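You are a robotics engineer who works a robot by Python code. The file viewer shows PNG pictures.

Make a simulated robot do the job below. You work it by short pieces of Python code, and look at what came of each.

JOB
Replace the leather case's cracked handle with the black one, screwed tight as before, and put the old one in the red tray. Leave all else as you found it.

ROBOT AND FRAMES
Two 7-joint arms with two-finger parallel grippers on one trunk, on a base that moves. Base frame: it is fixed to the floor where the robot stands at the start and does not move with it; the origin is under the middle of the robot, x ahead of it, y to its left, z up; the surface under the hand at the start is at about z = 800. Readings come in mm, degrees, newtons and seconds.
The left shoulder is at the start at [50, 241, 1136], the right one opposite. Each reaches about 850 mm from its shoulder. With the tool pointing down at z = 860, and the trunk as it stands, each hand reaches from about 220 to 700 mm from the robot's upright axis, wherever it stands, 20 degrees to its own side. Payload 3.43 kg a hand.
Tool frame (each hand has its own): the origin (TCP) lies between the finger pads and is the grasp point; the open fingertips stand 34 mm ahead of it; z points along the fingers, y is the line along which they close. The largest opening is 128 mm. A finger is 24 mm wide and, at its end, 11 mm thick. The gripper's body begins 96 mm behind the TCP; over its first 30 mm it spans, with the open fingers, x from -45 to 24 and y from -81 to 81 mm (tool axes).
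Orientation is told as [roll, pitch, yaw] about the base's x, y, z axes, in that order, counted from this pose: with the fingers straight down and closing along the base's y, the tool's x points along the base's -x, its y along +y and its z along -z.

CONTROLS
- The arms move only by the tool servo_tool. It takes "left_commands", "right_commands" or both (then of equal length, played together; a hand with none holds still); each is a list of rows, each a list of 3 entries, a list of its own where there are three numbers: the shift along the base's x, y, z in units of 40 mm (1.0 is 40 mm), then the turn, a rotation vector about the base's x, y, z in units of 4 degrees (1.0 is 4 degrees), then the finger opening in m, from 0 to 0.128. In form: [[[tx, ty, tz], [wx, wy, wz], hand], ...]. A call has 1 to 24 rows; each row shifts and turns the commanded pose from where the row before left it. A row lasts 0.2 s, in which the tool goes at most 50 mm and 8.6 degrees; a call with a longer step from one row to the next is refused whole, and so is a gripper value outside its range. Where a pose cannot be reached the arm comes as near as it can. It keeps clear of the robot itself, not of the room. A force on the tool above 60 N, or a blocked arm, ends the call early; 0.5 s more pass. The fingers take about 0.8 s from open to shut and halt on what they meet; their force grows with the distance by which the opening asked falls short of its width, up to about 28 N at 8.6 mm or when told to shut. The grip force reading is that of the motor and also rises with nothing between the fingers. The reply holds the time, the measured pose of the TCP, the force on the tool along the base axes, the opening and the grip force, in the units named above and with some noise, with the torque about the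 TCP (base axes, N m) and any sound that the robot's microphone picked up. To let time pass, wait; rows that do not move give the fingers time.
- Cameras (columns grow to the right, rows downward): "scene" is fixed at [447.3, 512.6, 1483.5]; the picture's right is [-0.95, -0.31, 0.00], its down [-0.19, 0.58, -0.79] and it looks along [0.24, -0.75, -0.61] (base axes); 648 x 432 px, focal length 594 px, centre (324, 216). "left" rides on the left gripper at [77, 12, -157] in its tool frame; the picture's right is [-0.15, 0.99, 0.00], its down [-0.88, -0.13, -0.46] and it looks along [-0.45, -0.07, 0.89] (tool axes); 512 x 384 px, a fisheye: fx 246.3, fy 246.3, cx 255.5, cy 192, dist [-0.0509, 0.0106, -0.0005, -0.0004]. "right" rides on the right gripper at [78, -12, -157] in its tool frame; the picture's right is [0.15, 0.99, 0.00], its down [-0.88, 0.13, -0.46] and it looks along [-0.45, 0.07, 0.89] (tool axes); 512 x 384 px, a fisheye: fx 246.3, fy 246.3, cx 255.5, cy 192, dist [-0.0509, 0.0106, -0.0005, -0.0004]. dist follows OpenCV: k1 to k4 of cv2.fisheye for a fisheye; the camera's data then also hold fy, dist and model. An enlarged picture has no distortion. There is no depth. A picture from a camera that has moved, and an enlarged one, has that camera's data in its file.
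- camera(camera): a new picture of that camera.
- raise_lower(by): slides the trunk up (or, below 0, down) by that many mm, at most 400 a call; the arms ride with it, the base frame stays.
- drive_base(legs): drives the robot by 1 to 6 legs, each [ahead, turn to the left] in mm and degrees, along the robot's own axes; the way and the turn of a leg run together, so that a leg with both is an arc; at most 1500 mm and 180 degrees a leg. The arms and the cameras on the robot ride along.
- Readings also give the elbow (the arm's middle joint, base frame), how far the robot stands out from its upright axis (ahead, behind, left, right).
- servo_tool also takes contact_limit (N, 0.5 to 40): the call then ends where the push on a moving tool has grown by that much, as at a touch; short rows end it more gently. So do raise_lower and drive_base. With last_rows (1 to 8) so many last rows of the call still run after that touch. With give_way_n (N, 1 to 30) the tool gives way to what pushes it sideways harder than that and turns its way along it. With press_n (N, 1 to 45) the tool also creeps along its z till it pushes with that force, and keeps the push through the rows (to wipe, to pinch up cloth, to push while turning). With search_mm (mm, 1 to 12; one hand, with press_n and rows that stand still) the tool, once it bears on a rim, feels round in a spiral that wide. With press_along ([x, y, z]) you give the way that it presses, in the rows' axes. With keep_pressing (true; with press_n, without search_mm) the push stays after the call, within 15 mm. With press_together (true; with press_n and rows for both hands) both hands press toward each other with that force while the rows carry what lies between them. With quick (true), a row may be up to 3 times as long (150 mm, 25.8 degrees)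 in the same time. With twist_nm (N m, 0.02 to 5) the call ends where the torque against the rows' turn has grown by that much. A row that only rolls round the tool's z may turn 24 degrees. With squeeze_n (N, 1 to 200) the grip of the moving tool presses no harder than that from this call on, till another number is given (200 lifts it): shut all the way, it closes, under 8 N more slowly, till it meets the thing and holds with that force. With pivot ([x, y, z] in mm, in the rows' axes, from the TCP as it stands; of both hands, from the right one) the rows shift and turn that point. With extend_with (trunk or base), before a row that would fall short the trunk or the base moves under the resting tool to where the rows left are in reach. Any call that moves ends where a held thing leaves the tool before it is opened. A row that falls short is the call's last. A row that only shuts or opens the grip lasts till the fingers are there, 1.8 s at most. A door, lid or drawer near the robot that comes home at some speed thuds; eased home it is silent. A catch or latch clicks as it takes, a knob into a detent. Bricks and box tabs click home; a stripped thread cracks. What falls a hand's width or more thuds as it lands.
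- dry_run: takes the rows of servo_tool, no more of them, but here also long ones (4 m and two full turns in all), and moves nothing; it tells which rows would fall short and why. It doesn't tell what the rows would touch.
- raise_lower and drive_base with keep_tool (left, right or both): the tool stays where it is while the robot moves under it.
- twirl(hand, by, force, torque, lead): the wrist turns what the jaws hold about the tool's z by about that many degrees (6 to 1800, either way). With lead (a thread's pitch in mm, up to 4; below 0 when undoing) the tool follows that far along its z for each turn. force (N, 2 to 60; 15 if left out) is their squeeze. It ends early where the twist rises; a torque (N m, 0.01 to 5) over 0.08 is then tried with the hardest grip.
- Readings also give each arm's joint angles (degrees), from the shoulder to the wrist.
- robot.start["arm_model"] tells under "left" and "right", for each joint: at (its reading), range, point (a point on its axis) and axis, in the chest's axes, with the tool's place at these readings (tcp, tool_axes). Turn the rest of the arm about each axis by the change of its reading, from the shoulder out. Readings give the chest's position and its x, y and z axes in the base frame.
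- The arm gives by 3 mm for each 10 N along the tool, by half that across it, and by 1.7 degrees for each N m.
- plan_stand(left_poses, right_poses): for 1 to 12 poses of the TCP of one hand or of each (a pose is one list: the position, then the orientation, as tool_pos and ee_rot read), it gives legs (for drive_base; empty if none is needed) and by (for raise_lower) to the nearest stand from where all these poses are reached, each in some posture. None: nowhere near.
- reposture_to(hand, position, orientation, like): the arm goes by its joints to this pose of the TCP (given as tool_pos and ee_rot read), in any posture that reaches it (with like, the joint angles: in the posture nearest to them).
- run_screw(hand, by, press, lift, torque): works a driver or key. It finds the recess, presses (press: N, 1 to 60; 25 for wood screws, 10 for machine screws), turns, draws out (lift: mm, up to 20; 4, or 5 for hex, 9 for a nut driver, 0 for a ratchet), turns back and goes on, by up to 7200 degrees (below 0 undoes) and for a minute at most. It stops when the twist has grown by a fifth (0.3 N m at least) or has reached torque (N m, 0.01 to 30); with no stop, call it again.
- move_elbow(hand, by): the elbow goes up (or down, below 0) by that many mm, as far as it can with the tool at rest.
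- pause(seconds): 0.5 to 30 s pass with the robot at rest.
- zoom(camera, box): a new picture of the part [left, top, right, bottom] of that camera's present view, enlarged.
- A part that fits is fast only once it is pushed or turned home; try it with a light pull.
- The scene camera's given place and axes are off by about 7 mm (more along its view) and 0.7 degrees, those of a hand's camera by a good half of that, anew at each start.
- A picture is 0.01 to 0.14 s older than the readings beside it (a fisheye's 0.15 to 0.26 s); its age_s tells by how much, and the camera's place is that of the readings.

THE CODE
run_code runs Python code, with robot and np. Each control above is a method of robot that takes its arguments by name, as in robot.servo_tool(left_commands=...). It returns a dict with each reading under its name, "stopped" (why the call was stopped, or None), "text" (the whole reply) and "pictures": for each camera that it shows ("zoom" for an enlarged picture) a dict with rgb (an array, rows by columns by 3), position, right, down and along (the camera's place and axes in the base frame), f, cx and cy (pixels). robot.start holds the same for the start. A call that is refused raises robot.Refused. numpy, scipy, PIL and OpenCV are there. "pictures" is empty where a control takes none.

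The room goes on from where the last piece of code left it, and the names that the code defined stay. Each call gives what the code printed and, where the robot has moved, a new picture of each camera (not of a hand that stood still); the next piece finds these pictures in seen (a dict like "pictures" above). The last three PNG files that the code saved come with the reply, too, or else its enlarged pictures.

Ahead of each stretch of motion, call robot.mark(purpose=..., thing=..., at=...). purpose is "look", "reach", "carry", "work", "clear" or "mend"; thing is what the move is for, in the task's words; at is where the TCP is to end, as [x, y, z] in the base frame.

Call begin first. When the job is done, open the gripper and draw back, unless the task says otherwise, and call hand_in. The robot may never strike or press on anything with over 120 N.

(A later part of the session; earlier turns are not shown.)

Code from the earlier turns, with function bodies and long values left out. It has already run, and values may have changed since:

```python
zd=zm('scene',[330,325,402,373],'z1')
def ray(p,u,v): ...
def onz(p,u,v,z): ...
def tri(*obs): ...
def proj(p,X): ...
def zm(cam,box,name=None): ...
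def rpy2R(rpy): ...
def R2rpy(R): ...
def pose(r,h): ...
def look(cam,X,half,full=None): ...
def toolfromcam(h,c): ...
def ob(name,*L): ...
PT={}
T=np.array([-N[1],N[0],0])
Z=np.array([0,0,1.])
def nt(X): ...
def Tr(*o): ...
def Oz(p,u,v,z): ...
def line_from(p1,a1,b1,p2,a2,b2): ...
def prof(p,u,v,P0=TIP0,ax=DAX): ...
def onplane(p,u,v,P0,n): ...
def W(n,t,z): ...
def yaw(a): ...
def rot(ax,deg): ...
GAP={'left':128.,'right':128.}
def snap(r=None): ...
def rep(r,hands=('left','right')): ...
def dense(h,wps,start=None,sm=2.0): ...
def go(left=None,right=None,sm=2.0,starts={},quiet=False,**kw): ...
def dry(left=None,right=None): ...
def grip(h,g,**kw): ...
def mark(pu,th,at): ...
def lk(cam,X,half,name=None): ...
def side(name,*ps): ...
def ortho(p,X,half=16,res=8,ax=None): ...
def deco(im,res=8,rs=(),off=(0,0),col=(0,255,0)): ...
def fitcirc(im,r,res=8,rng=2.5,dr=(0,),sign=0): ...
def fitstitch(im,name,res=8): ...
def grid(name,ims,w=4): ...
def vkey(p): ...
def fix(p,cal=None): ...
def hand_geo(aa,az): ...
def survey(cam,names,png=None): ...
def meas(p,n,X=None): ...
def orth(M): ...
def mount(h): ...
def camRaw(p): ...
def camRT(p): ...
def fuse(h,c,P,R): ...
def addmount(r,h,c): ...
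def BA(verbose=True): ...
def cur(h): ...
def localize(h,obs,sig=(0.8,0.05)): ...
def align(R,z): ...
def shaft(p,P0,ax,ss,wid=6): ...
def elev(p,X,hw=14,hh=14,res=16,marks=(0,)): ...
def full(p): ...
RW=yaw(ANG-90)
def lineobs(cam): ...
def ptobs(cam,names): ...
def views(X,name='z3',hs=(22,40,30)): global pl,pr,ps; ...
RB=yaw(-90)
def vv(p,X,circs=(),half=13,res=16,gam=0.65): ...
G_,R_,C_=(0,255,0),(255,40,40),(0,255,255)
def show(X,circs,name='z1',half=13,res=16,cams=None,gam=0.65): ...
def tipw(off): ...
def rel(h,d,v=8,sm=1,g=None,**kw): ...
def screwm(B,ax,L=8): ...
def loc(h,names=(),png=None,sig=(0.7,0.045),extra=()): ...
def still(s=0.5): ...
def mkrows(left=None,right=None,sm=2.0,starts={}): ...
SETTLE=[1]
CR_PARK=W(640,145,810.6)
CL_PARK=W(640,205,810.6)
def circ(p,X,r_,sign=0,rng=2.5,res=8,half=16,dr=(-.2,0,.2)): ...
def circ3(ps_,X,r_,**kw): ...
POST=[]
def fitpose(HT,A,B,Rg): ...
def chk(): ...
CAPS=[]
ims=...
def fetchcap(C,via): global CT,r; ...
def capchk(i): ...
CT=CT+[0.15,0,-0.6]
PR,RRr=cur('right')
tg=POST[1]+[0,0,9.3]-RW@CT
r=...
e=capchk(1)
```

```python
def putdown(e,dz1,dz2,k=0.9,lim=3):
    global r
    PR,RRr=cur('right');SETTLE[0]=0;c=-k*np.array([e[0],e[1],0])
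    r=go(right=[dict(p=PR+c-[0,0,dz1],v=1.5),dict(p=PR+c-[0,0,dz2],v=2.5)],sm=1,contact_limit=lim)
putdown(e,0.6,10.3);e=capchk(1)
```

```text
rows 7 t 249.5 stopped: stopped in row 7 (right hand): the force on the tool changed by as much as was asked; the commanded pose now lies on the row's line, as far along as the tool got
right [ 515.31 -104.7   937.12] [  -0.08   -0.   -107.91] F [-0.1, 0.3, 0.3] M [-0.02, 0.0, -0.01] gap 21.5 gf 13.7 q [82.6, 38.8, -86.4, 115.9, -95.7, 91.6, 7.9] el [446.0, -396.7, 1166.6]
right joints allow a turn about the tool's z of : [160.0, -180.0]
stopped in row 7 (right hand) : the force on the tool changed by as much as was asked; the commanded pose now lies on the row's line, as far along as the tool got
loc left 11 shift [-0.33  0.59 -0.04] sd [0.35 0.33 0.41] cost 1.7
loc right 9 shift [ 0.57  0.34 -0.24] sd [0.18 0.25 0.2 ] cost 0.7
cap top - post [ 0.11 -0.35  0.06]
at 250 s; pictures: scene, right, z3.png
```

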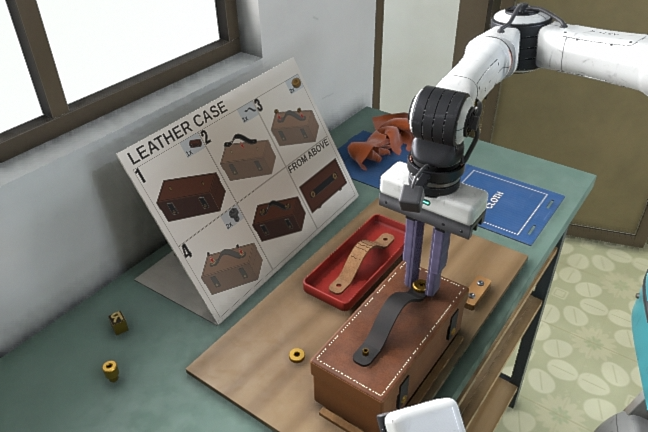

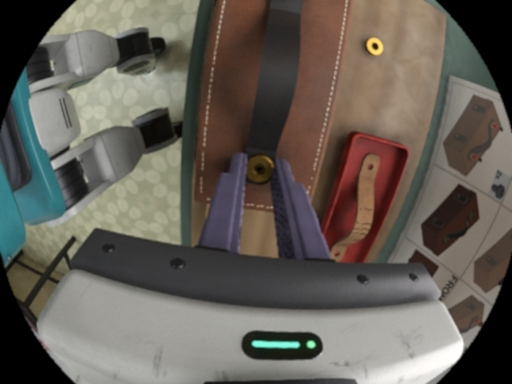

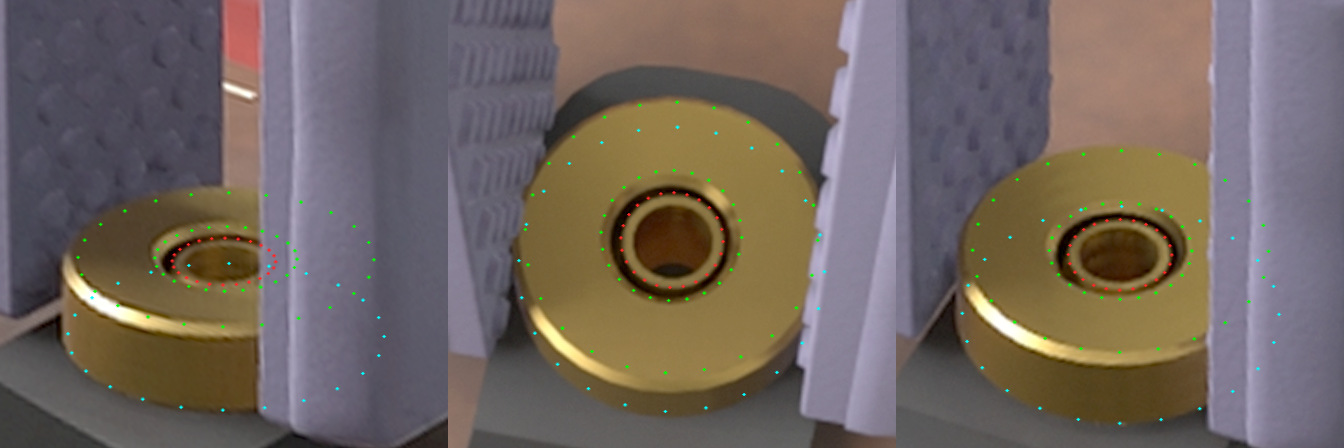

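```python
mark('clear','right brass cap',cur('right')[0]+[0,0,25])
r=grip('right',36);PR,RRr=cur('right')
mark('reach','left brass cap',CAPS[0]+[0,0,31.6])
fetchcap(CAPS[0]+[0,0,0.5],[dict(p=PR+[0,0,22],v=16),dict(p=W(580,90,972)),dict(p=W(636,190,945))])
if 20<r['right_finger_gap']<23.2:
    CT=CT+[0.15,0,-0.2];PR,RRr=cur('right');tg=POST[0]+[0,0,9.5]-RW@CT
    mark('carry','left brass cap',tg-[0,0,9])
    SETTLE[0]=2
    r=go(right=[dict(p=PR+[0,0,25],v=22),dict(p=W(630,205,958)),dict(p=W(565,206,972)),dict(p=tg+[2,0,18],R=RW,v=30),dict(p=tg,v=9)])
    e=capchk(0)
```

```text
t 250.1 stopped: None
right [ 515.41 -104.65  937.12] [  -0.08   -0.   -107.92] F [-0.2, 0.2, 0.3] M [0.04, 0.0, 0.05] gap 36.6 gf 0.1 q [82.6, 38.8, -86.4, 115.9, -95.7, 91.6, 7.9] el [446.0, -396.7, 1166.6]
left_mean force : [0.0, 0.45, -1.13]
right_mean force : [-0.32, 0.12, 0.09]
right joints allow a turn about the tool's z of : [160.0, -180.0]
rows 14 t 252.9 stopped: None
right [674.01  -2.77 856.9 ] [  -0.05   -0.01 -107.94] F [0.7, 0.2, 0.2] M [-0.01, -0.03, -0.01] gap 36.6 gf 0.1 q [78.0, 7.1, -89.5, 58.2, -99.7, 82.9, -17.3] el [484.7, -234.8, 1134.2]
left_mean force : [-0.22, -0.11, -0.95]
right_mean force : [-0.05, 0.2, -0.76]
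right joints allow a turn about the tool's z of : [190.0, -150.0]
loc right 5 shift [-0.58  0.35  0.28] sd [0.36 0.16 0.61] cost 0.8
[ 1.18 -0.25  5.37]
t 255.0 stopped: None
right [671.03  -1.78 847.44] [  -0.07   -0.06 -107.88] F [0.9, 0.1, 0.0] M [0.01, 0.0, 0.0] gap 22.4 gf 13.5 q [77.1, 7.1, -89.9, 58.2, -100.2, 82.1, -17.1] el [483.9, -232.1, 1129.0]
left_mean force : [0.02, 0.06, -0.78]
right_mean force : [-0.43, -0.02, 0.22]
right joints allow a turn about the tool's z of : [190.0, -150.0]
loc right 4 shift [ 0.27 -0.36 -0.11] sd [0.37 0.16 0.6 ] cost 0.4
cap in tool [ 0.81 -0.02 30.04]
rows 13 t 257.7 stopped: None
right [560.53  35.78 947.24] [  -0.02   -0.01 -107.94] F [-0.1, -0.1, -0.6] M [-0.04, -0.02, 0.02] gap 22.1 gf 12.9 q [84.8, 11.3, -86.2, 88.7, -95.2, 92.7, 8.1] el [488.6, -260.6, 1171.9]
left_mean force : [-0.18, -0.18, -1.08]
right_mean force : [0.36, 0.07, 0.06]
right joints allow a turn about the tool's z of : [170.0, -180.0]
loc left 13 shift [-0.41  0.69  0.06] sd [0.33 0.29 0.38] cost 2.2
loc right 7 shift [ 1.05 -0.3   0.24] sd [0.19 0.18 0.34] cost 1.4
cap top - post [ 0.34  0.58 10.8 ]
at 258 s; pictures: scene, right, z2.png, z3.png
```

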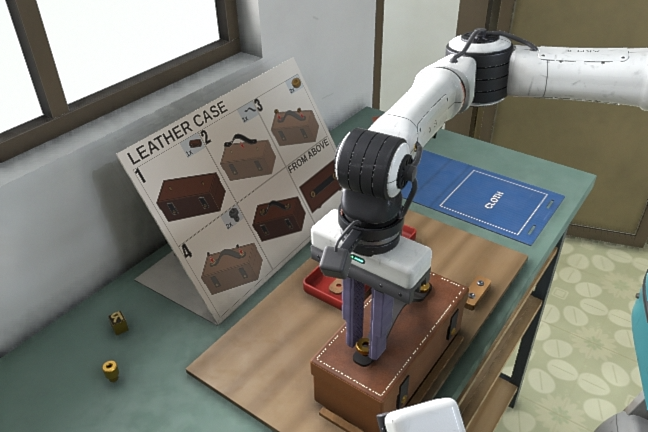

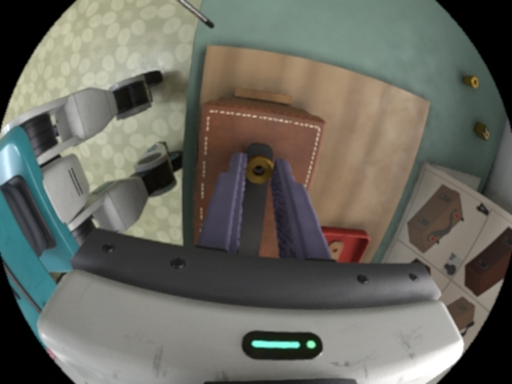

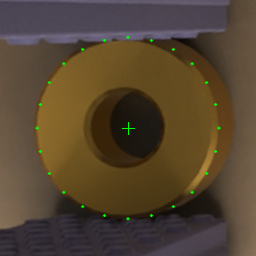

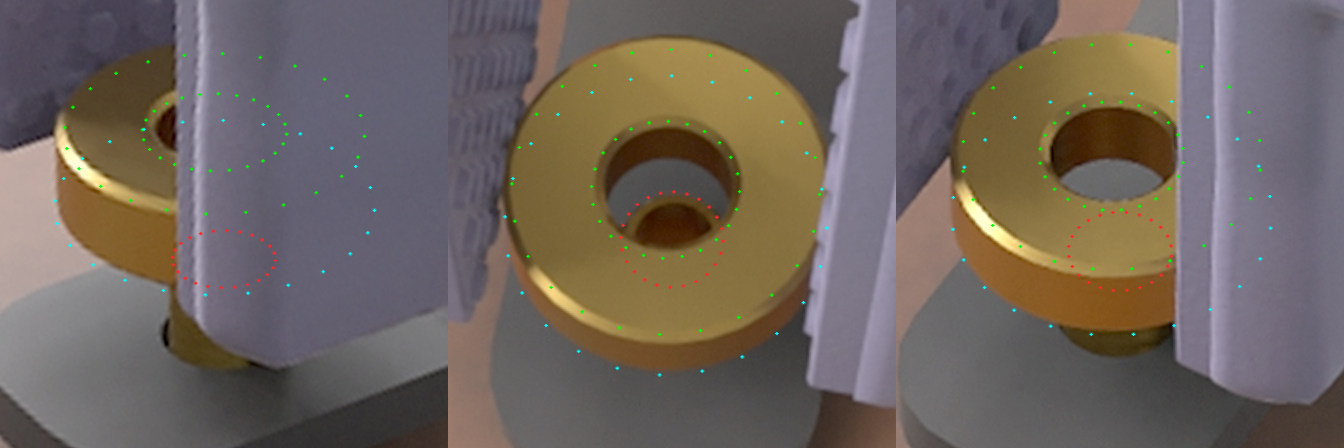

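```python
putdown(e-0.2*T,1.5,12.7);e=capchk(0)
pp=[lk(c,PT['bL'],24) for c in ('left','scene')]
side('z1',*[vv(p,PT[n]+[0,0,2],screwm(PT[n],-Z)[:3],10,16) for n in ('bL','bR') for p in pp])
```

```text
rows 7 t 259.8 stopped: stopped in row 7 (right hand): the force on the tool changed by as much as was asked; the commanded pose now lies on the row's line, as far along as the tool got
right [561.39  35.37 937.14] [   0.     -0.05 -107.91] F [-0.5, -0.7, 0.1] M [0.05, -0.01, 0.0] gap 22.1 gf 12.4 q [83.8, 11.4, -86.9, 88.6, -96.1, 91.8, 8.0] el [486.6, -258.3, 1167.2]
right joints allow a turn about the tool's z of : [170.0, -180.0]
stopped in row 7 (right hand) : the force on the tool changed by as much as was asked; the commanded pose now lies on the row's line, as far along as the tool got
loc left 13 shift [-0.2   0.73 -0.1 ] sd [0.33 0.29 0.38] cost 1.8
loc right 7 shift [ 0.13 -0.06 -0.1 ] sd [0.18 0.17 0.32] cost 0.0
cap top - post [0.29 0.38 0.37]
at 260 s; pictures: scene, right, z3.png, z1.png
```

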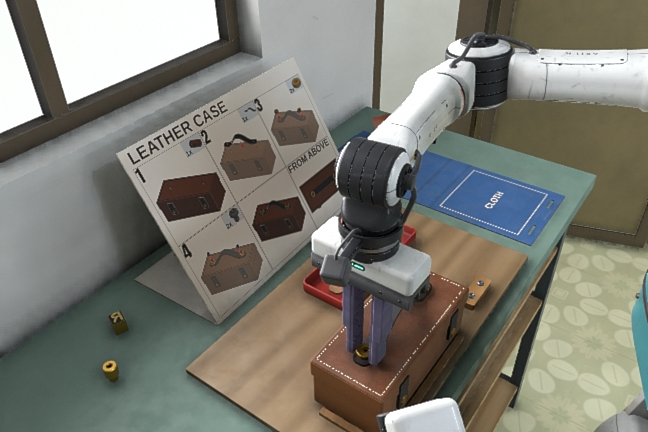

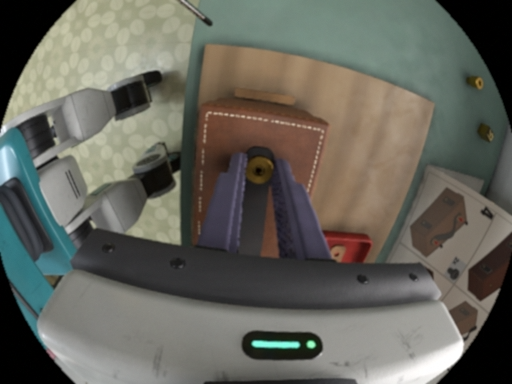

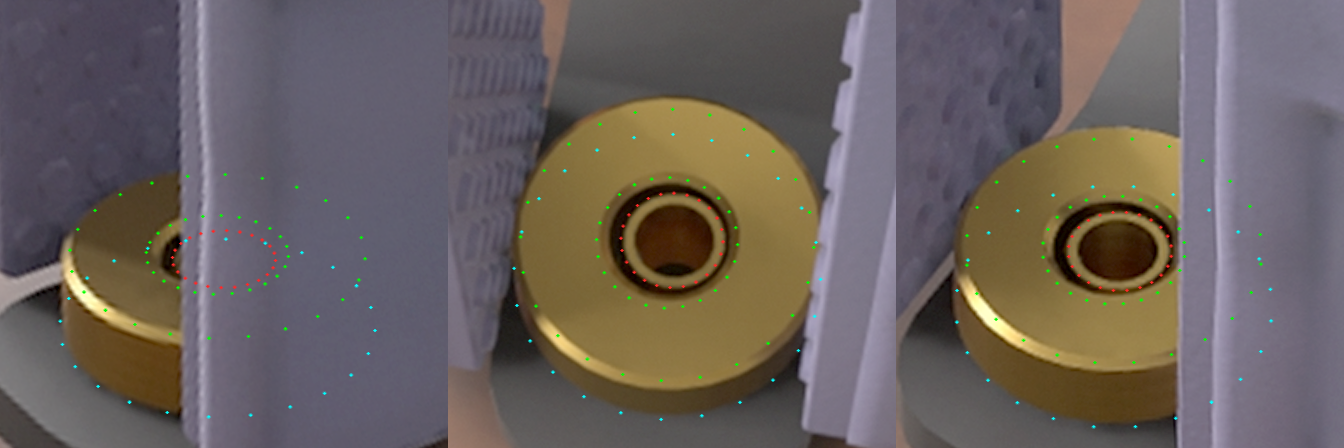

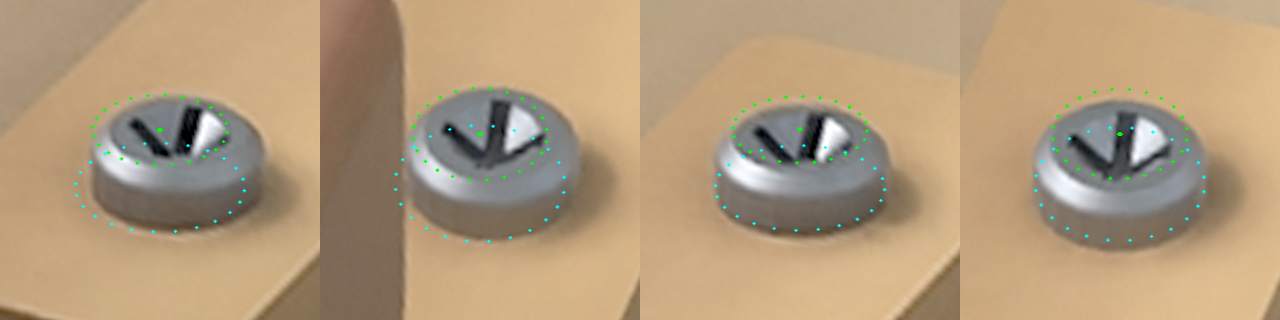

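```python
mark('clear','left brass cap',cur('right')[0]+[0,0,25])
r=grip('right',33);PR,RRr=cur('right')
SB=PT['bL']+[-0.95,0,0];tg=SB+[0,0,35.5]
mark('reach','left screw',tg)
SETTLE[0]=2
r=go(right=[dict(p=PR+[0,0,22],v=14),dict(p=W(515,180,990)),dict(p=W(497,60,990),g=18),dict(p=W(484,-32,955),R=RB),dict(p=tg+[0,0,36]),dict(p=tg+[0,0,7],v=15)])
def headchk(B):
    loc('left');loc('right');e=tipw([0,0,34.5])-B;print('tips - screw',e,R2rpy(cur('right')[1]))
    views(B+[0,0,4],hs=(22,40,24));show(B+[0,0,3],screwm(B,-Z)[:3],'z3',14,16);return e
e=headchk(SB)
```

```text
t 260.6 stopped: None
right [561.48  35.38 937.04] [  -0.     -0.05 -107.91] F [0.1, 0.1, -0.2] M [-0.01, -0.01, 0.0] gap 33.3 gf 0.1 q [83.8, 11.4, -86.9, 88.6, -96.1, 91.8, 8.0] el [486.6, -258.3, 1167.2]
left_mean force : [0.11, -0.26, -0.61]
right_mean force : [0.23, 0.35, -0.02]
right joints allow a turn about the tool's z of : [170.0, -180.0]
rows 16 t 263.9 stopped: None
right [ 444.82 -189.44  865.73] [  0.21   0.35 -89.96] F [0.3, -0.2, 0.0] M [-0.03, -0.02, 0.01] gap 18.2 gf 0.0 q [71.1, 59.0, -91.4, 132.6, -109.2, 83.4, -12.2] el [363.2, -478.3, 1140.5]
left_mean force : [-0.13, 0.15, -1.06]
right_mean force : [-0.53, -0.13, -0.53]
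right joints allow a turn about the tool's z of : [190.0, -160.0]
loc left 14 shift [-0.3   0.55  0.08] sd [0.33 0.29 0.38] cost 1.5
loc right 7 shift [ 0.31  0.22 -0.69] sd [0.17 0.14 0.24] cost 1.1
tips - screw [ 0.22 -0.09  7.67] [  0.2    0.34 -89.95]
at 264 s; pictures: scene, right, z3.png
```

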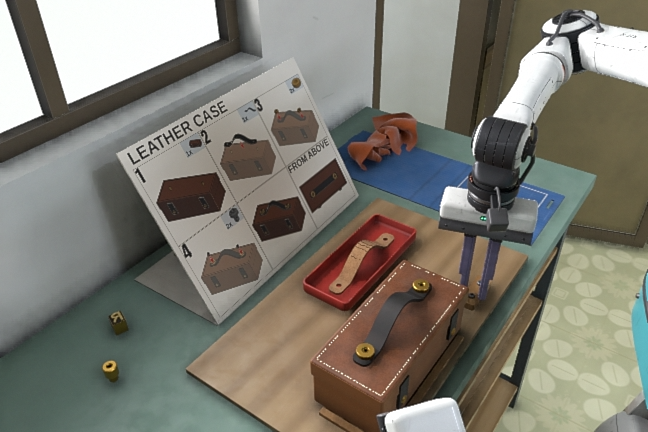

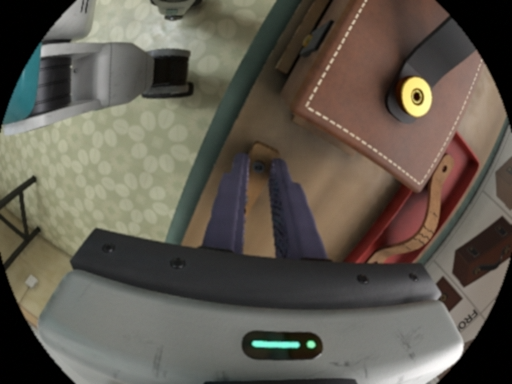

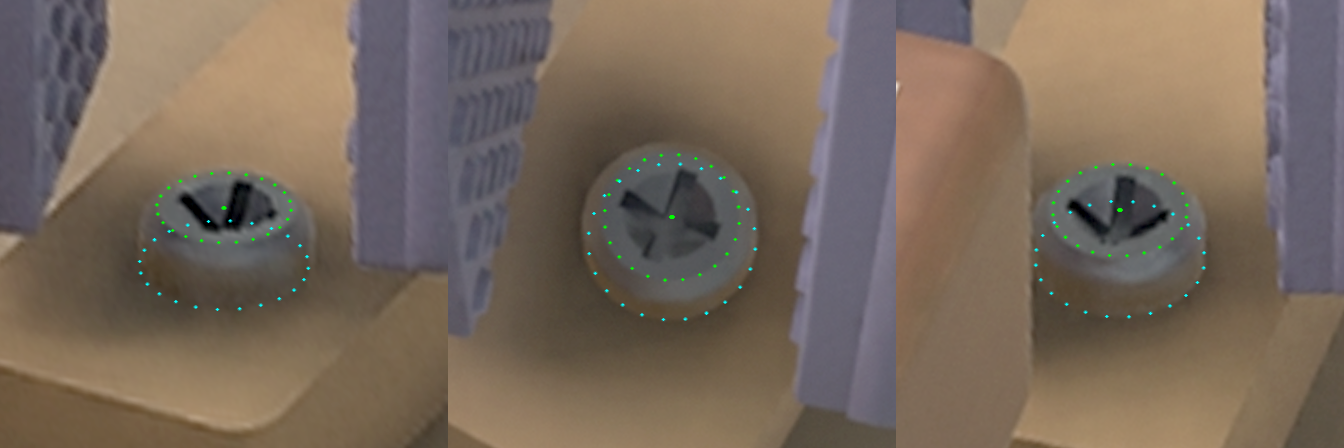

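```python
putdown(e,2,8.6,lim=2)
r=grip('right',0,squeeze_n=15)
e=headchk(SB)
```

```text
rows 5 t 265.6 stopped: stopped in row 5 (right hand): the force on the tool changed by as much as was asked; the commanded pose now lies on the row's line, as far along as the tool got
right [ 444.64 -189.51  858.11] [  0.2    0.32 -90.02] F [0.4, -0.5, 0.4] M [-0.01, 0.03, -0.02] gap 18.3 gf 0.1 q [70.2, 58.7, -91.9, 132.0, -110.4, 82.7, -12.3] el [363.5, -474.9, 1136.3]
right joints allow a turn about the tool's z of : [190.0, -160.0]
stopped in row 5 (right hand) : the force on the tool changed by as much as was asked; the commanded pose now lies on the row's line, as far along as the tool got
t 266.6 stopped: None
right [ 444.73 -189.51  858.12] [  0.2    0.32 -90.03] F [-0.3, 0.7, 0.3] M [0.02, 0.03, 0.01] gap 9.9 gf 14.3 q [70.2, 58.7, -91.9, 132.0, -110.4, 82.8, -12.2] el [363.5, -474.9, 1136.3]
left_mean force : [-0.24, 0.02, -0.89]
right_mean force : [-0.25, -0.07, 0.25]
right joints allow a turn about the tool's z of : [190.0, -160.0]
loc left 14 shift [-0.41  0.68  0.06] sd [0.33 0.29 0.38] cost 2.3
loc right 7 shift [ 0.67  0.92 -0.31] sd [0.16 0.13 0.23] cost 2.0
tips - screw [0.51 0.54 0.43] [  0.2    0.32 -90.01]
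at 267 s; pictures: scene, right, z3.png
```

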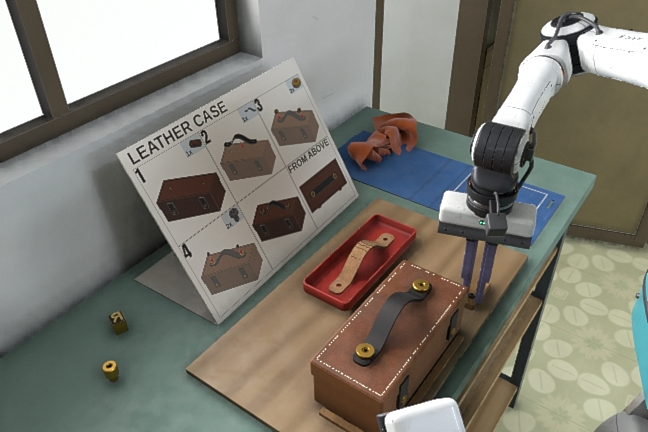

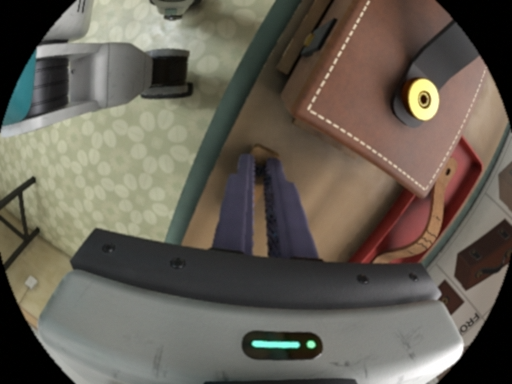

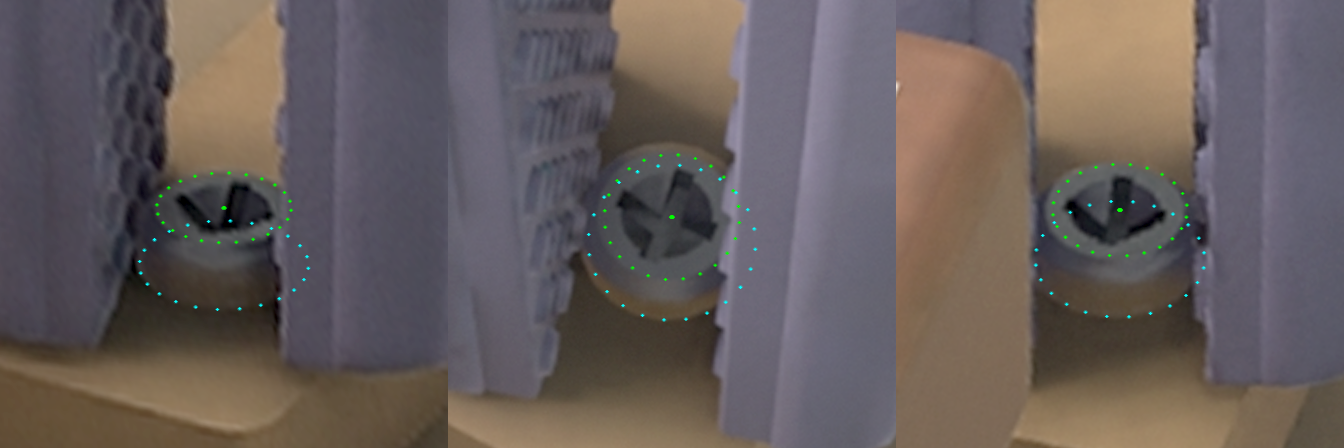

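```python
PR,RRr=cur('right');BT=np.array([-0.6,-0.3,34.9]);RS=yaw(-72)
def screwchk(i):
    loc('left');loc('right');B=tipw(BT);ax=cur('right')[1][:,2];e=B+8*ax-POST[i];print('screw tip - post',e,R2rpy(cur('right')[1]))
    views(POST[i]+[0,0,6],hs=(22,40,24));show(POST[i]+[0,0,6],screwm(B,ax)+[(POST[i],Z,2.9,G_)],'z3',13,18);return e
tg=POST[0]+[0,0,3+8]-RS@BT
mark('carry','left screw',tg-[0,0,7])
SETTLE[0]=2
r=go(right=[dict(p=PR+[0,0,15],v=7),dict(p=W(483,-38,962)),dict(p=W(495,60,996),R=RS),dict(p=W(515,180,996)),dict(p=tg+[-1,-3,20],v=30),dict(p=tg,v=9)])
e=screwchk(0)
```

```text
rows 18 t 270.2 stopped: None
right [562.38  34.83 953.47] [ -0.16  -0.11 -71.99] F [0.5, -0.7, 0.2] M [0.01, 0.0, 0.02] gap 9.9 gf 14.4 q [85.6, 11.3, -85.9, 88.7, -94.4, 93.2, -27.7] el [491.0, -256.3, 1172.3]
left_mean force : [0.15, -0.14, -0.68]
right_mean force : [0.37, -0.54, 0.02]
right joints allow a turn about the tool's z of : [200.0, -140.0]
loc left 13 shift [-0.31  0.67  0.01] sd [0.33 0.29 0.38] cost 1.8
loc right 9 shift [-0.9   0.38 -0.15] sd [0.19 0.18 0.36] cost 1.2
screw tip - post [-0.2  -1.48  3.57] [ -0.17  -0.1  -72.01]
at 270 s; pictures: scene, right, z3.png
```

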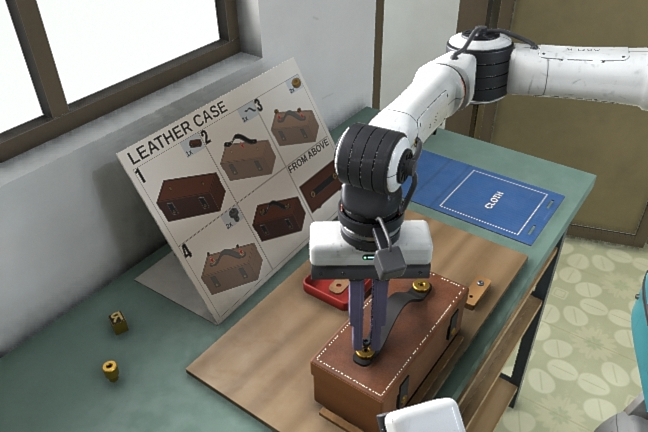

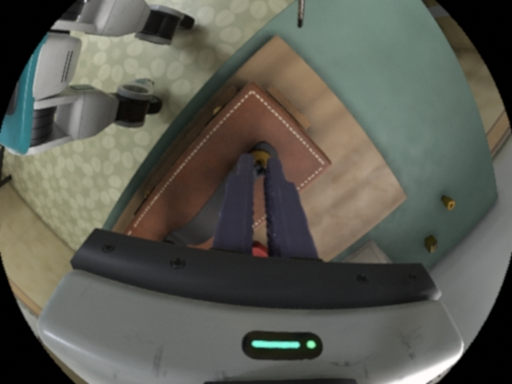

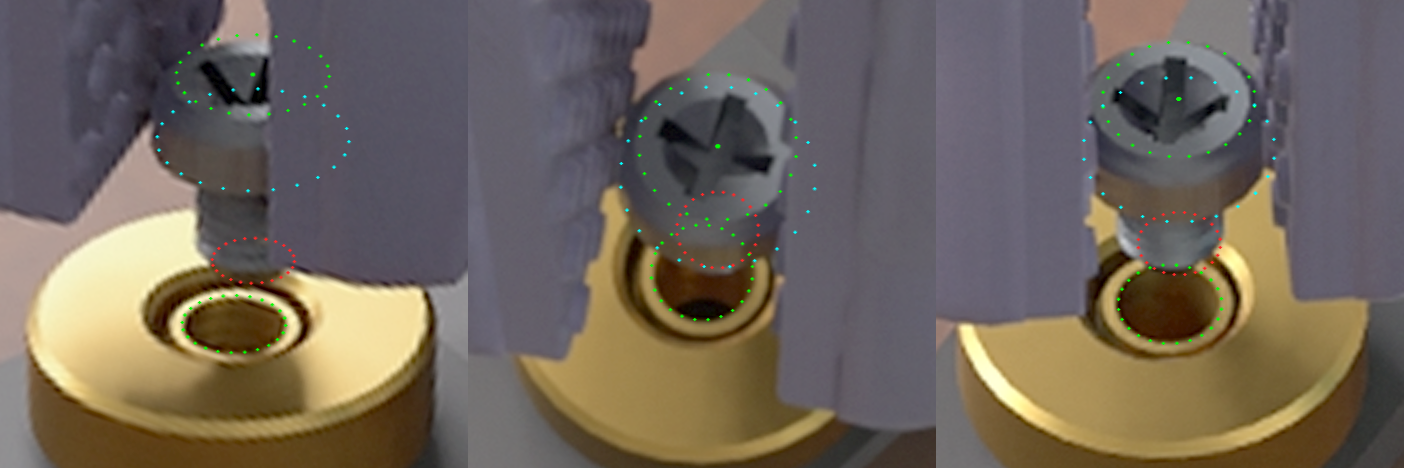

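```python
BT[1]=0.05;e=tipw(BT+[0,0,8])-POST[0]
putdown(e,1.5,10,lim=3);e=screwchk(0)
```

```text
rows 6 t 271.9 stopped: stopped in row 6 (right hand): the force on the tool changed by as much as was asked; the commanded pose now lies on the row's line, as far along as the tool got
right [560.85  36.23 945.8 ] [ -0.12   0.   -72.03] F [-0.5, 0.5, 0.4] M [-0.01, -0.03, 0.03] gap 9.9 gf 14.4 q [84.9, 11.1, -86.4, 88.5, -95.0, 92.5, -27.7] el [490.8, -258.6, 1171.4]
right joints allow a turn about the tool's z of : [200.0, -140.0]
stopped in row 6 (right hand) : the force on the tool changed by as much as was asked; the commanded pose now lies on the row's line, as far along as the tool got
loc left 13 shift [-0.14  0.71  0.03] sd [0.33 0.29 0.38] cost 1.4
loc right 9 shift [0.3  0.5  0.08] sd [0.18 0.18 0.35] cost 1.1
screw tip - post [-0.12  0.22 -3.87] [ -0.11   0.01 -72.06]
at 272 s; pictures: scene, right, z3.png
```

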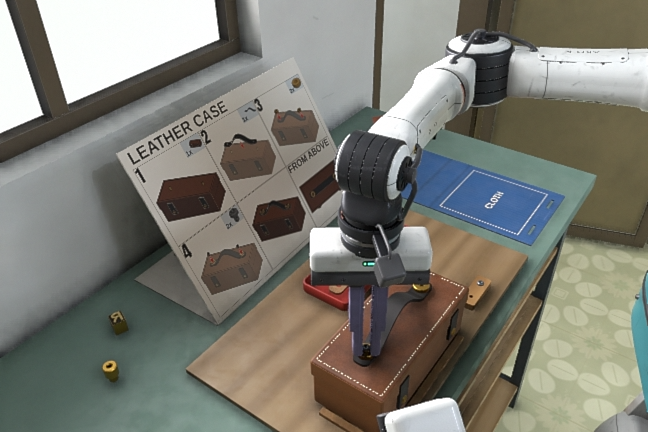

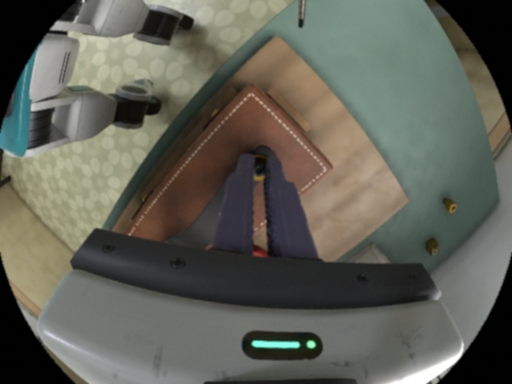

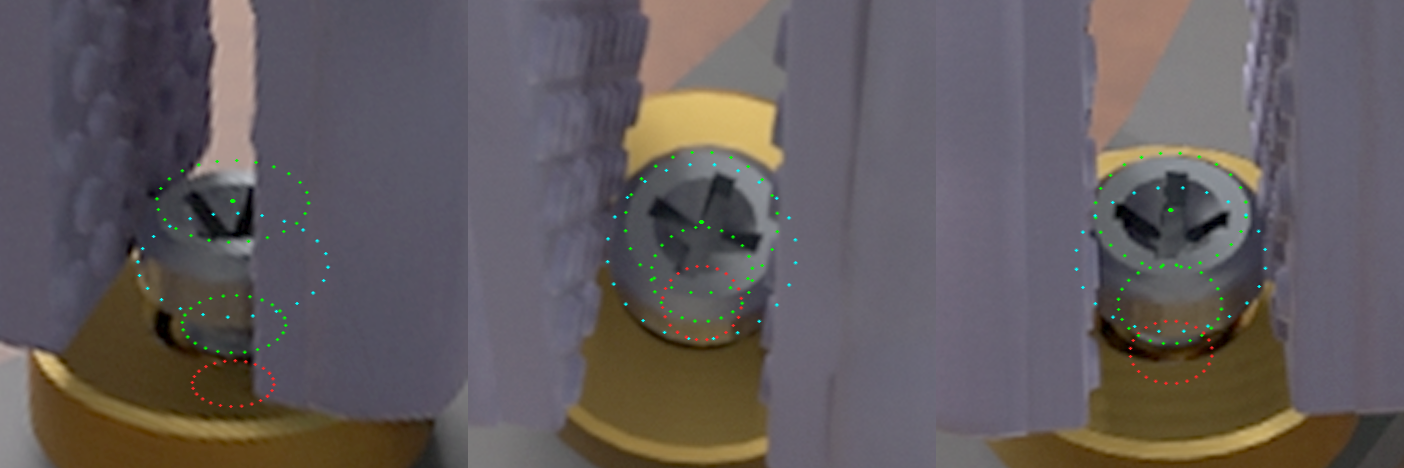

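```python
mark('work','left screw',cur('right')[0]-[0,0,2])
r=robot.servo_tool(right_commands=[[[0,0,-0.6/40],[0,0,0],0.005]],squeeze_n=200);snap(r);rep(r,['right'])
r=robot.twirl(hand='right',by=780,force=15,lead=0.9);snap(r);rep(r,['right']);GAP['right']=r['right_finger_gap']
e=screwchk(0)
```

```text
t 272.4 stopped: None
right [560.85  36.2  945.84] [ -0.1   -0.06 -72.03] F [-0.7, -0.1, 0.1] M [0.0, -0.03, 0.01] gap 9.9 gf 14.6 q [84.9, 11.1, -86.4, 88.5, -95.0, 92.5, -27.7] el [490.3, -255.4, 1171.9]
right joints allow a turn about the tool's z of : [200.0, -140.0]
t 302.6 stopped: None
right [561.1   36.09 942.55] [   0.03   -0.05 -132.55] F [0.0, -0.2, -0.4] M [-0.02, -0.02, 0.01] gap 18.0 gf 0.0 q [84.7, 11.3, -86.8, 88.6, -95.2, 92.1, 32.8] el [488.8, -255.3, 1171.6]
left_mean force : [0.14, 0.27, -0.62]
right_mean force : [-0.14, 0.11, 0.16]
fingers rolled : 780.0
strokes : 6
loc left 13 shift [-0.36  0.69  0.1 ] sd [0.33 0.29 0.38] cost 1.9
loc right 7 shift [0.42 0.03 0.04] sd [0.18 0.18 0.33] cost 0.9
screw tip - post [-0.27 -0.3  -7.16] [   0.03   -0.04 -132.57]
at 303 s; pictures: scene, right, z3.png
```

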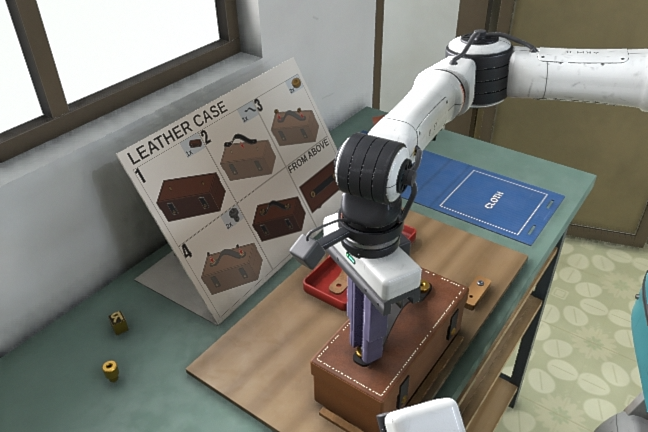

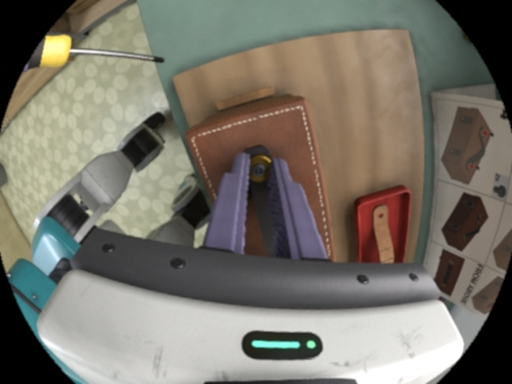

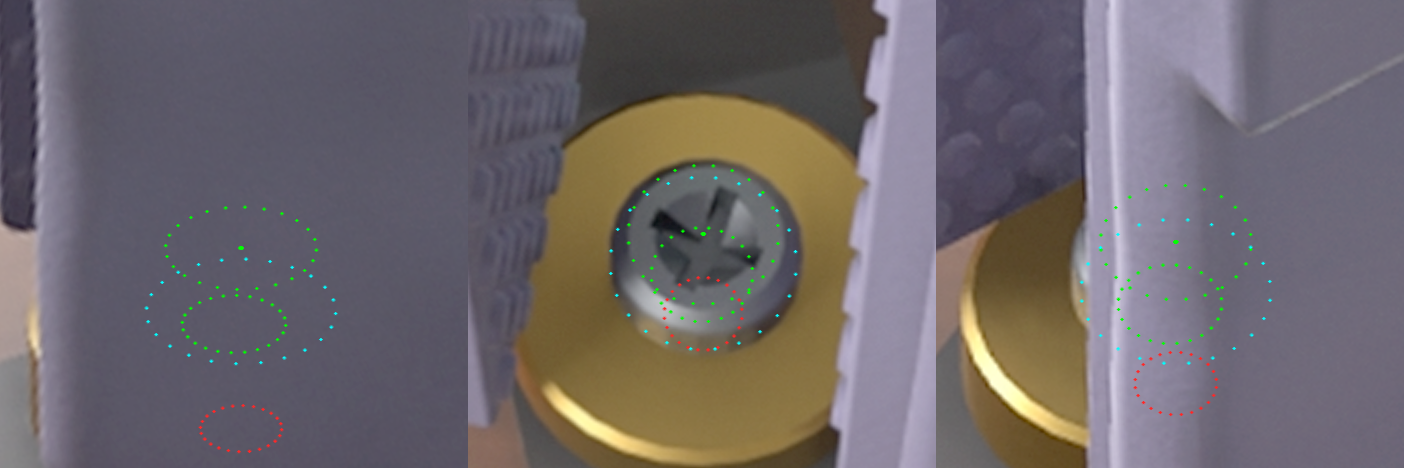

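```python
GAP['right']=18.0;PR,RRr=cur('right')
SB=PT['bR']+[-0.1,0.2,0];tg=SB+[0,0,35]
mark('reach','right screw',tg)
SETTLE[0]=2
r=go(right=[dict(p=PR+[0,0,20],v=14),dict(p=W(515,180,992),R=yaw(-125)),dict(p=W(497,50,992),R=yaw(-104)),dict(p=W(484,-62,945),R=RB),dict(p=tg+[0,0,36]),dict(p=tg+[0,0,7],v=15)])
e=headchk(SB)
p=lk('scene',PT['cL'],24);side('z1',elev(zd,PT['cL']),elev(p,PT['cL']),elev(lk('left',PT['cL'],22),PT['cL']))
```

```text
rows 17 t 306.1 stopped: None
right [ 434.5  -224.22  864.11] [ -0.12   0.12 -90.27] F [-0.4, -1.1, 0.6] M [0.0, 0.0, 0.02] gap 18.0 gf 0.1 q [70.0, 66.7, -91.2, 134.9, -109.4, 81.8, -17.0] el [330.2, -498.6, 1149.8]
left_mean force : [-0.41, -0.02, -0.87]
right_mean force : [-0.15, 0.38, 0.15]
right joints allow a turn about the tool's z of : [190.0, -160.0]
loc left 14 shift [-0.25  0.74  0.33] sd [0.33 0.29 0.38] cost 2.1
loc right 6 shift [ 0.27  1.65 -0.18] sd [0.18 0.14 0.25] cost 3.1
tips - screw [-0.09  0.41  6.56] [ -0.12   0.13 -90.25]
at 306 s; pictures: scene, right, z3.png, z1.png
```

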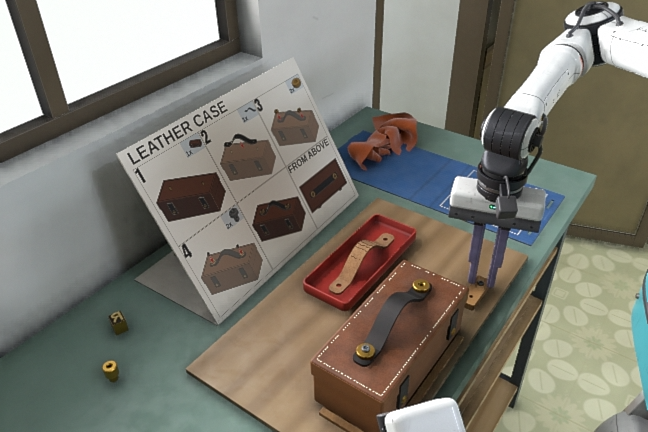

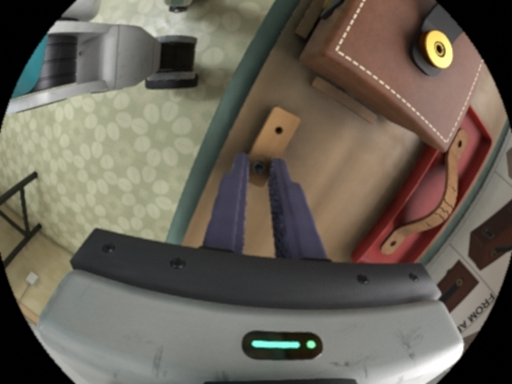

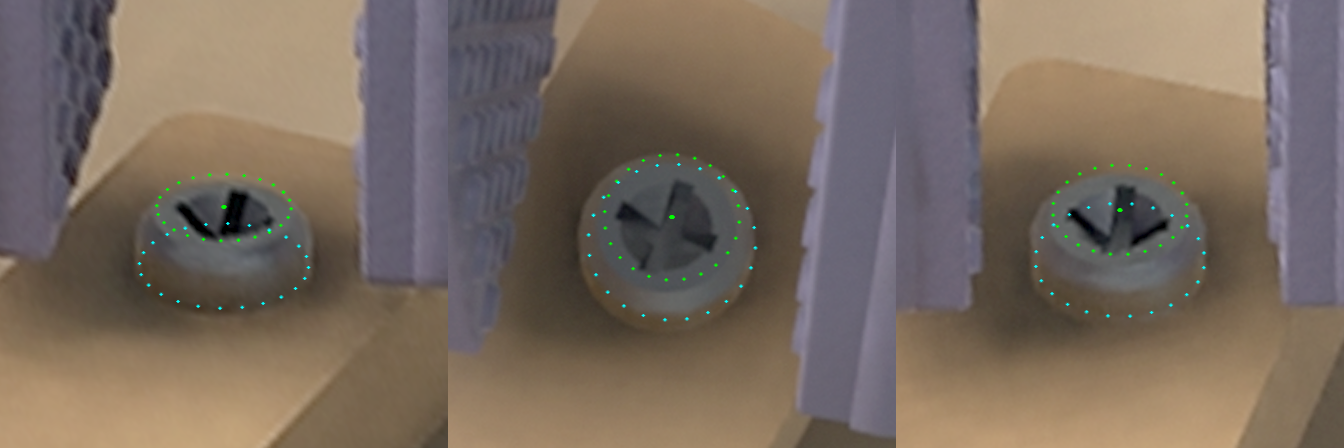

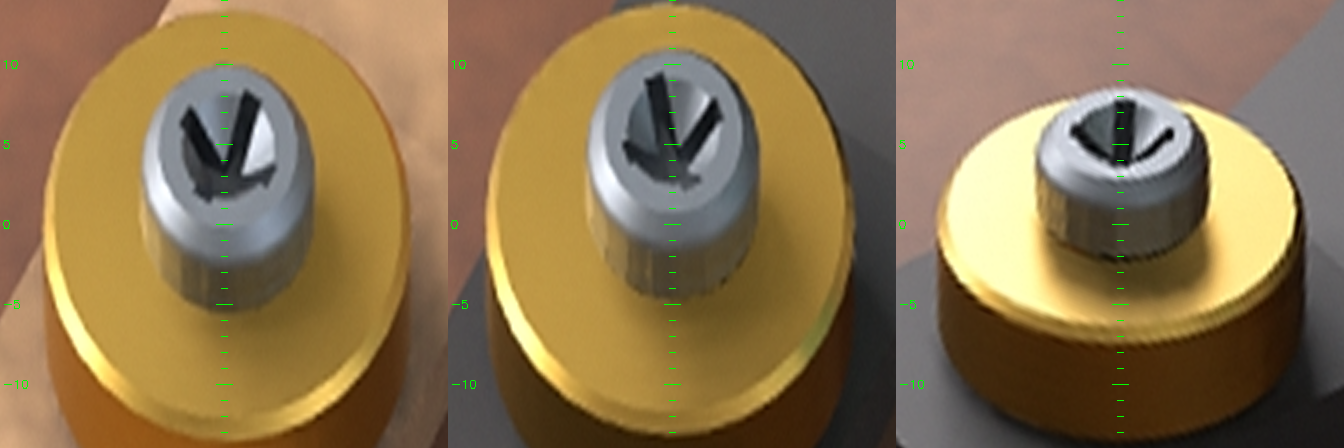

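```python
SB=SB+[0.1,0.4,0];e=tipw([0,0,34.5])-SB
putdown(e,2,7.6,lim=2)
r=grip('right',0,squeeze_n=15);loc('right');PR,RRr=cur('right');BT=RRr.T@(SB-PR);print(BT);BT[1]=0.05
if 8.5<r['right_finger_gap']<11.5:
    RS=yaw(-76);tg=POST[1]+[0,0,3+8]-RS@BT
    mark('carry','right screw',tg-[0,0,7])
    SETTLE[0]=2
    r=go(right=[dict(p=PR+[0,0,15],v=7),dict(p=W(486,-55,958)),dict(p=W(510,20,980),R=RS),dict(p=tg+[-1,-3,20],v=30),dict(p=tg,v=9)])
    e=screwchk(1)
else: headchk(SB)
```

```text
rows 5 t 307.5 stopped: None
right [ 435.66 -223.03  857.34] [ -0.1    0.15 -90.27] F [0.2, 0.1, 0.2] M [0.02, 0.0, 0.0] gap 18.0 gf 0.1 q [69.2, 66.4, -91.6, 134.3, -110.4, 81.2, -17.0] el [330.3, -500.3, 1146.6]
right joints allow a turn about the tool's z of : [190.0, -160.0]
t 308.4 stopped: None
right [ 435.61 -222.95  857.3 ] [ -0.1    0.13 -90.27] F [-1.1, 0.2, -0.9] M [-0.03, -0.02, -0.02] gap 9.8 gf 16.7 q [69.2, 66.3, -91.6, 134.3, -110.4, 81.2, -17.0] el [330.3, -500.3, 1146.6]
left_mean force : [-0.13, 0.04, -0.89]
right_mean force : [-0.1, -0.23, 0.47]
right joints allow a turn about the tool's z of : [190.0, -160.0]
loc right 6 shift [0.01 0.65 0.45] sd [0.18 0.13 0.24] cost 0.7
[-0.26 -0.67 34.88]
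rows 14 t 311.3 stopped: None
right [ 516.67 -103.09  952.2 ] [  0.37  -0.42 -75.81] F [-0.2, 0.4, -0.4] M [0.02, 0.01, 0.01] gap 9.8 gf 16.5 q [83.3, 38.3, -84.2, 116.2, -94.6, 94.0, -23.6] el [442.3, -395.9, 1168.9]
left_mean force : [-0.61, 0.57, -0.87]
right_mean force : [-0.04, -0.09, -0.09]
right joints allow a turn about the tool's z of : [190.0, -140.0]
loc left 13 shift [-0.33  0.71  0.05] sd [0.33 0.3  0.38] cost 1.9
loc right 12 shift [-0.28  0.31 -0.44] sd [0.18 0.21 0.15] cost 0.6
screw tip - post [ 0.62 -0.53  2.16] [  0.36  -0.41 -75.82]
at 311 s; pictures: scene, right, z3.png
```

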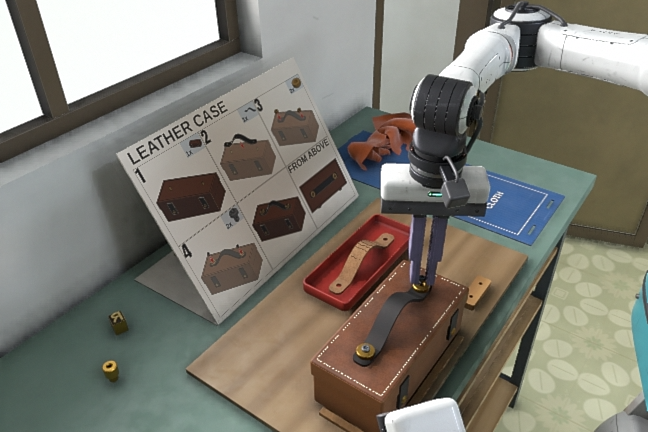

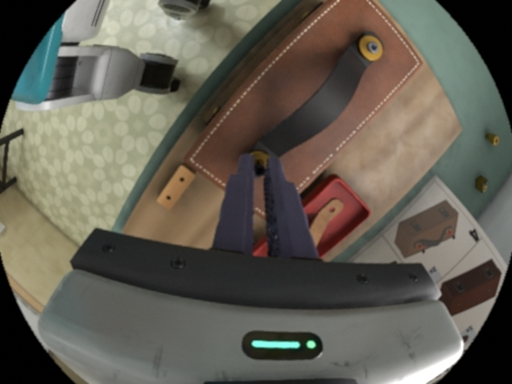

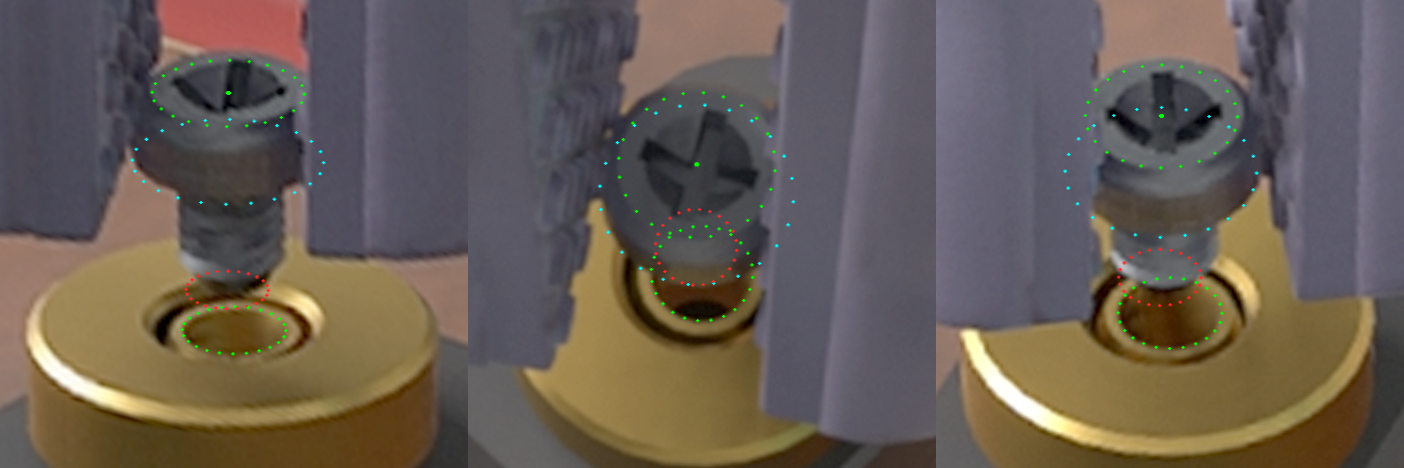

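```python
BT+=[0,-0.15,-0.5];e=tipw(BT+[0,0,8])-POST[1]
putdown(e,0.8,9.2,lim=3);e=screwchk(1)
```

```text
rows 6 t 313.0 stopped: stopped in row 6 (right hand): the force on the tool changed by as much as was asked; the commanded pose now lies on the row's line, as far along as the tool got
right [ 515.29 -102.97  945.09] [  0.66  -0.38 -75.92] F [2.5, -0.5, 0.2] M [0.0, -0.07, 0.01] gap 9.8 gf 16.8 q [82.5, 38.4, -84.7, 116.5, -95.7, 93.3, -23.3] el [443.5, -396.1, 1165.8]
right joints allow a turn about the tool's z of : [200.0, -140.0]
stopped in row 6 (right hand) : the force on the tool changed by as much as was asked; the commanded pose now lies on the row's line, as far along as the tool got
loc left 15 shift [ 0.03  0.69 -0.08] sd [0.33 0.29 0.38] cost 2.7
loc right 12 shift [ 0.26  0.66 -0.37] sd [0.17 0.21 0.14] cost 4.1
screw tip - post [-0.07 -0.   -4.38] [  0.65  -0.38 -75.85]
at 313 s; pictures: scene, right, z3.png
```

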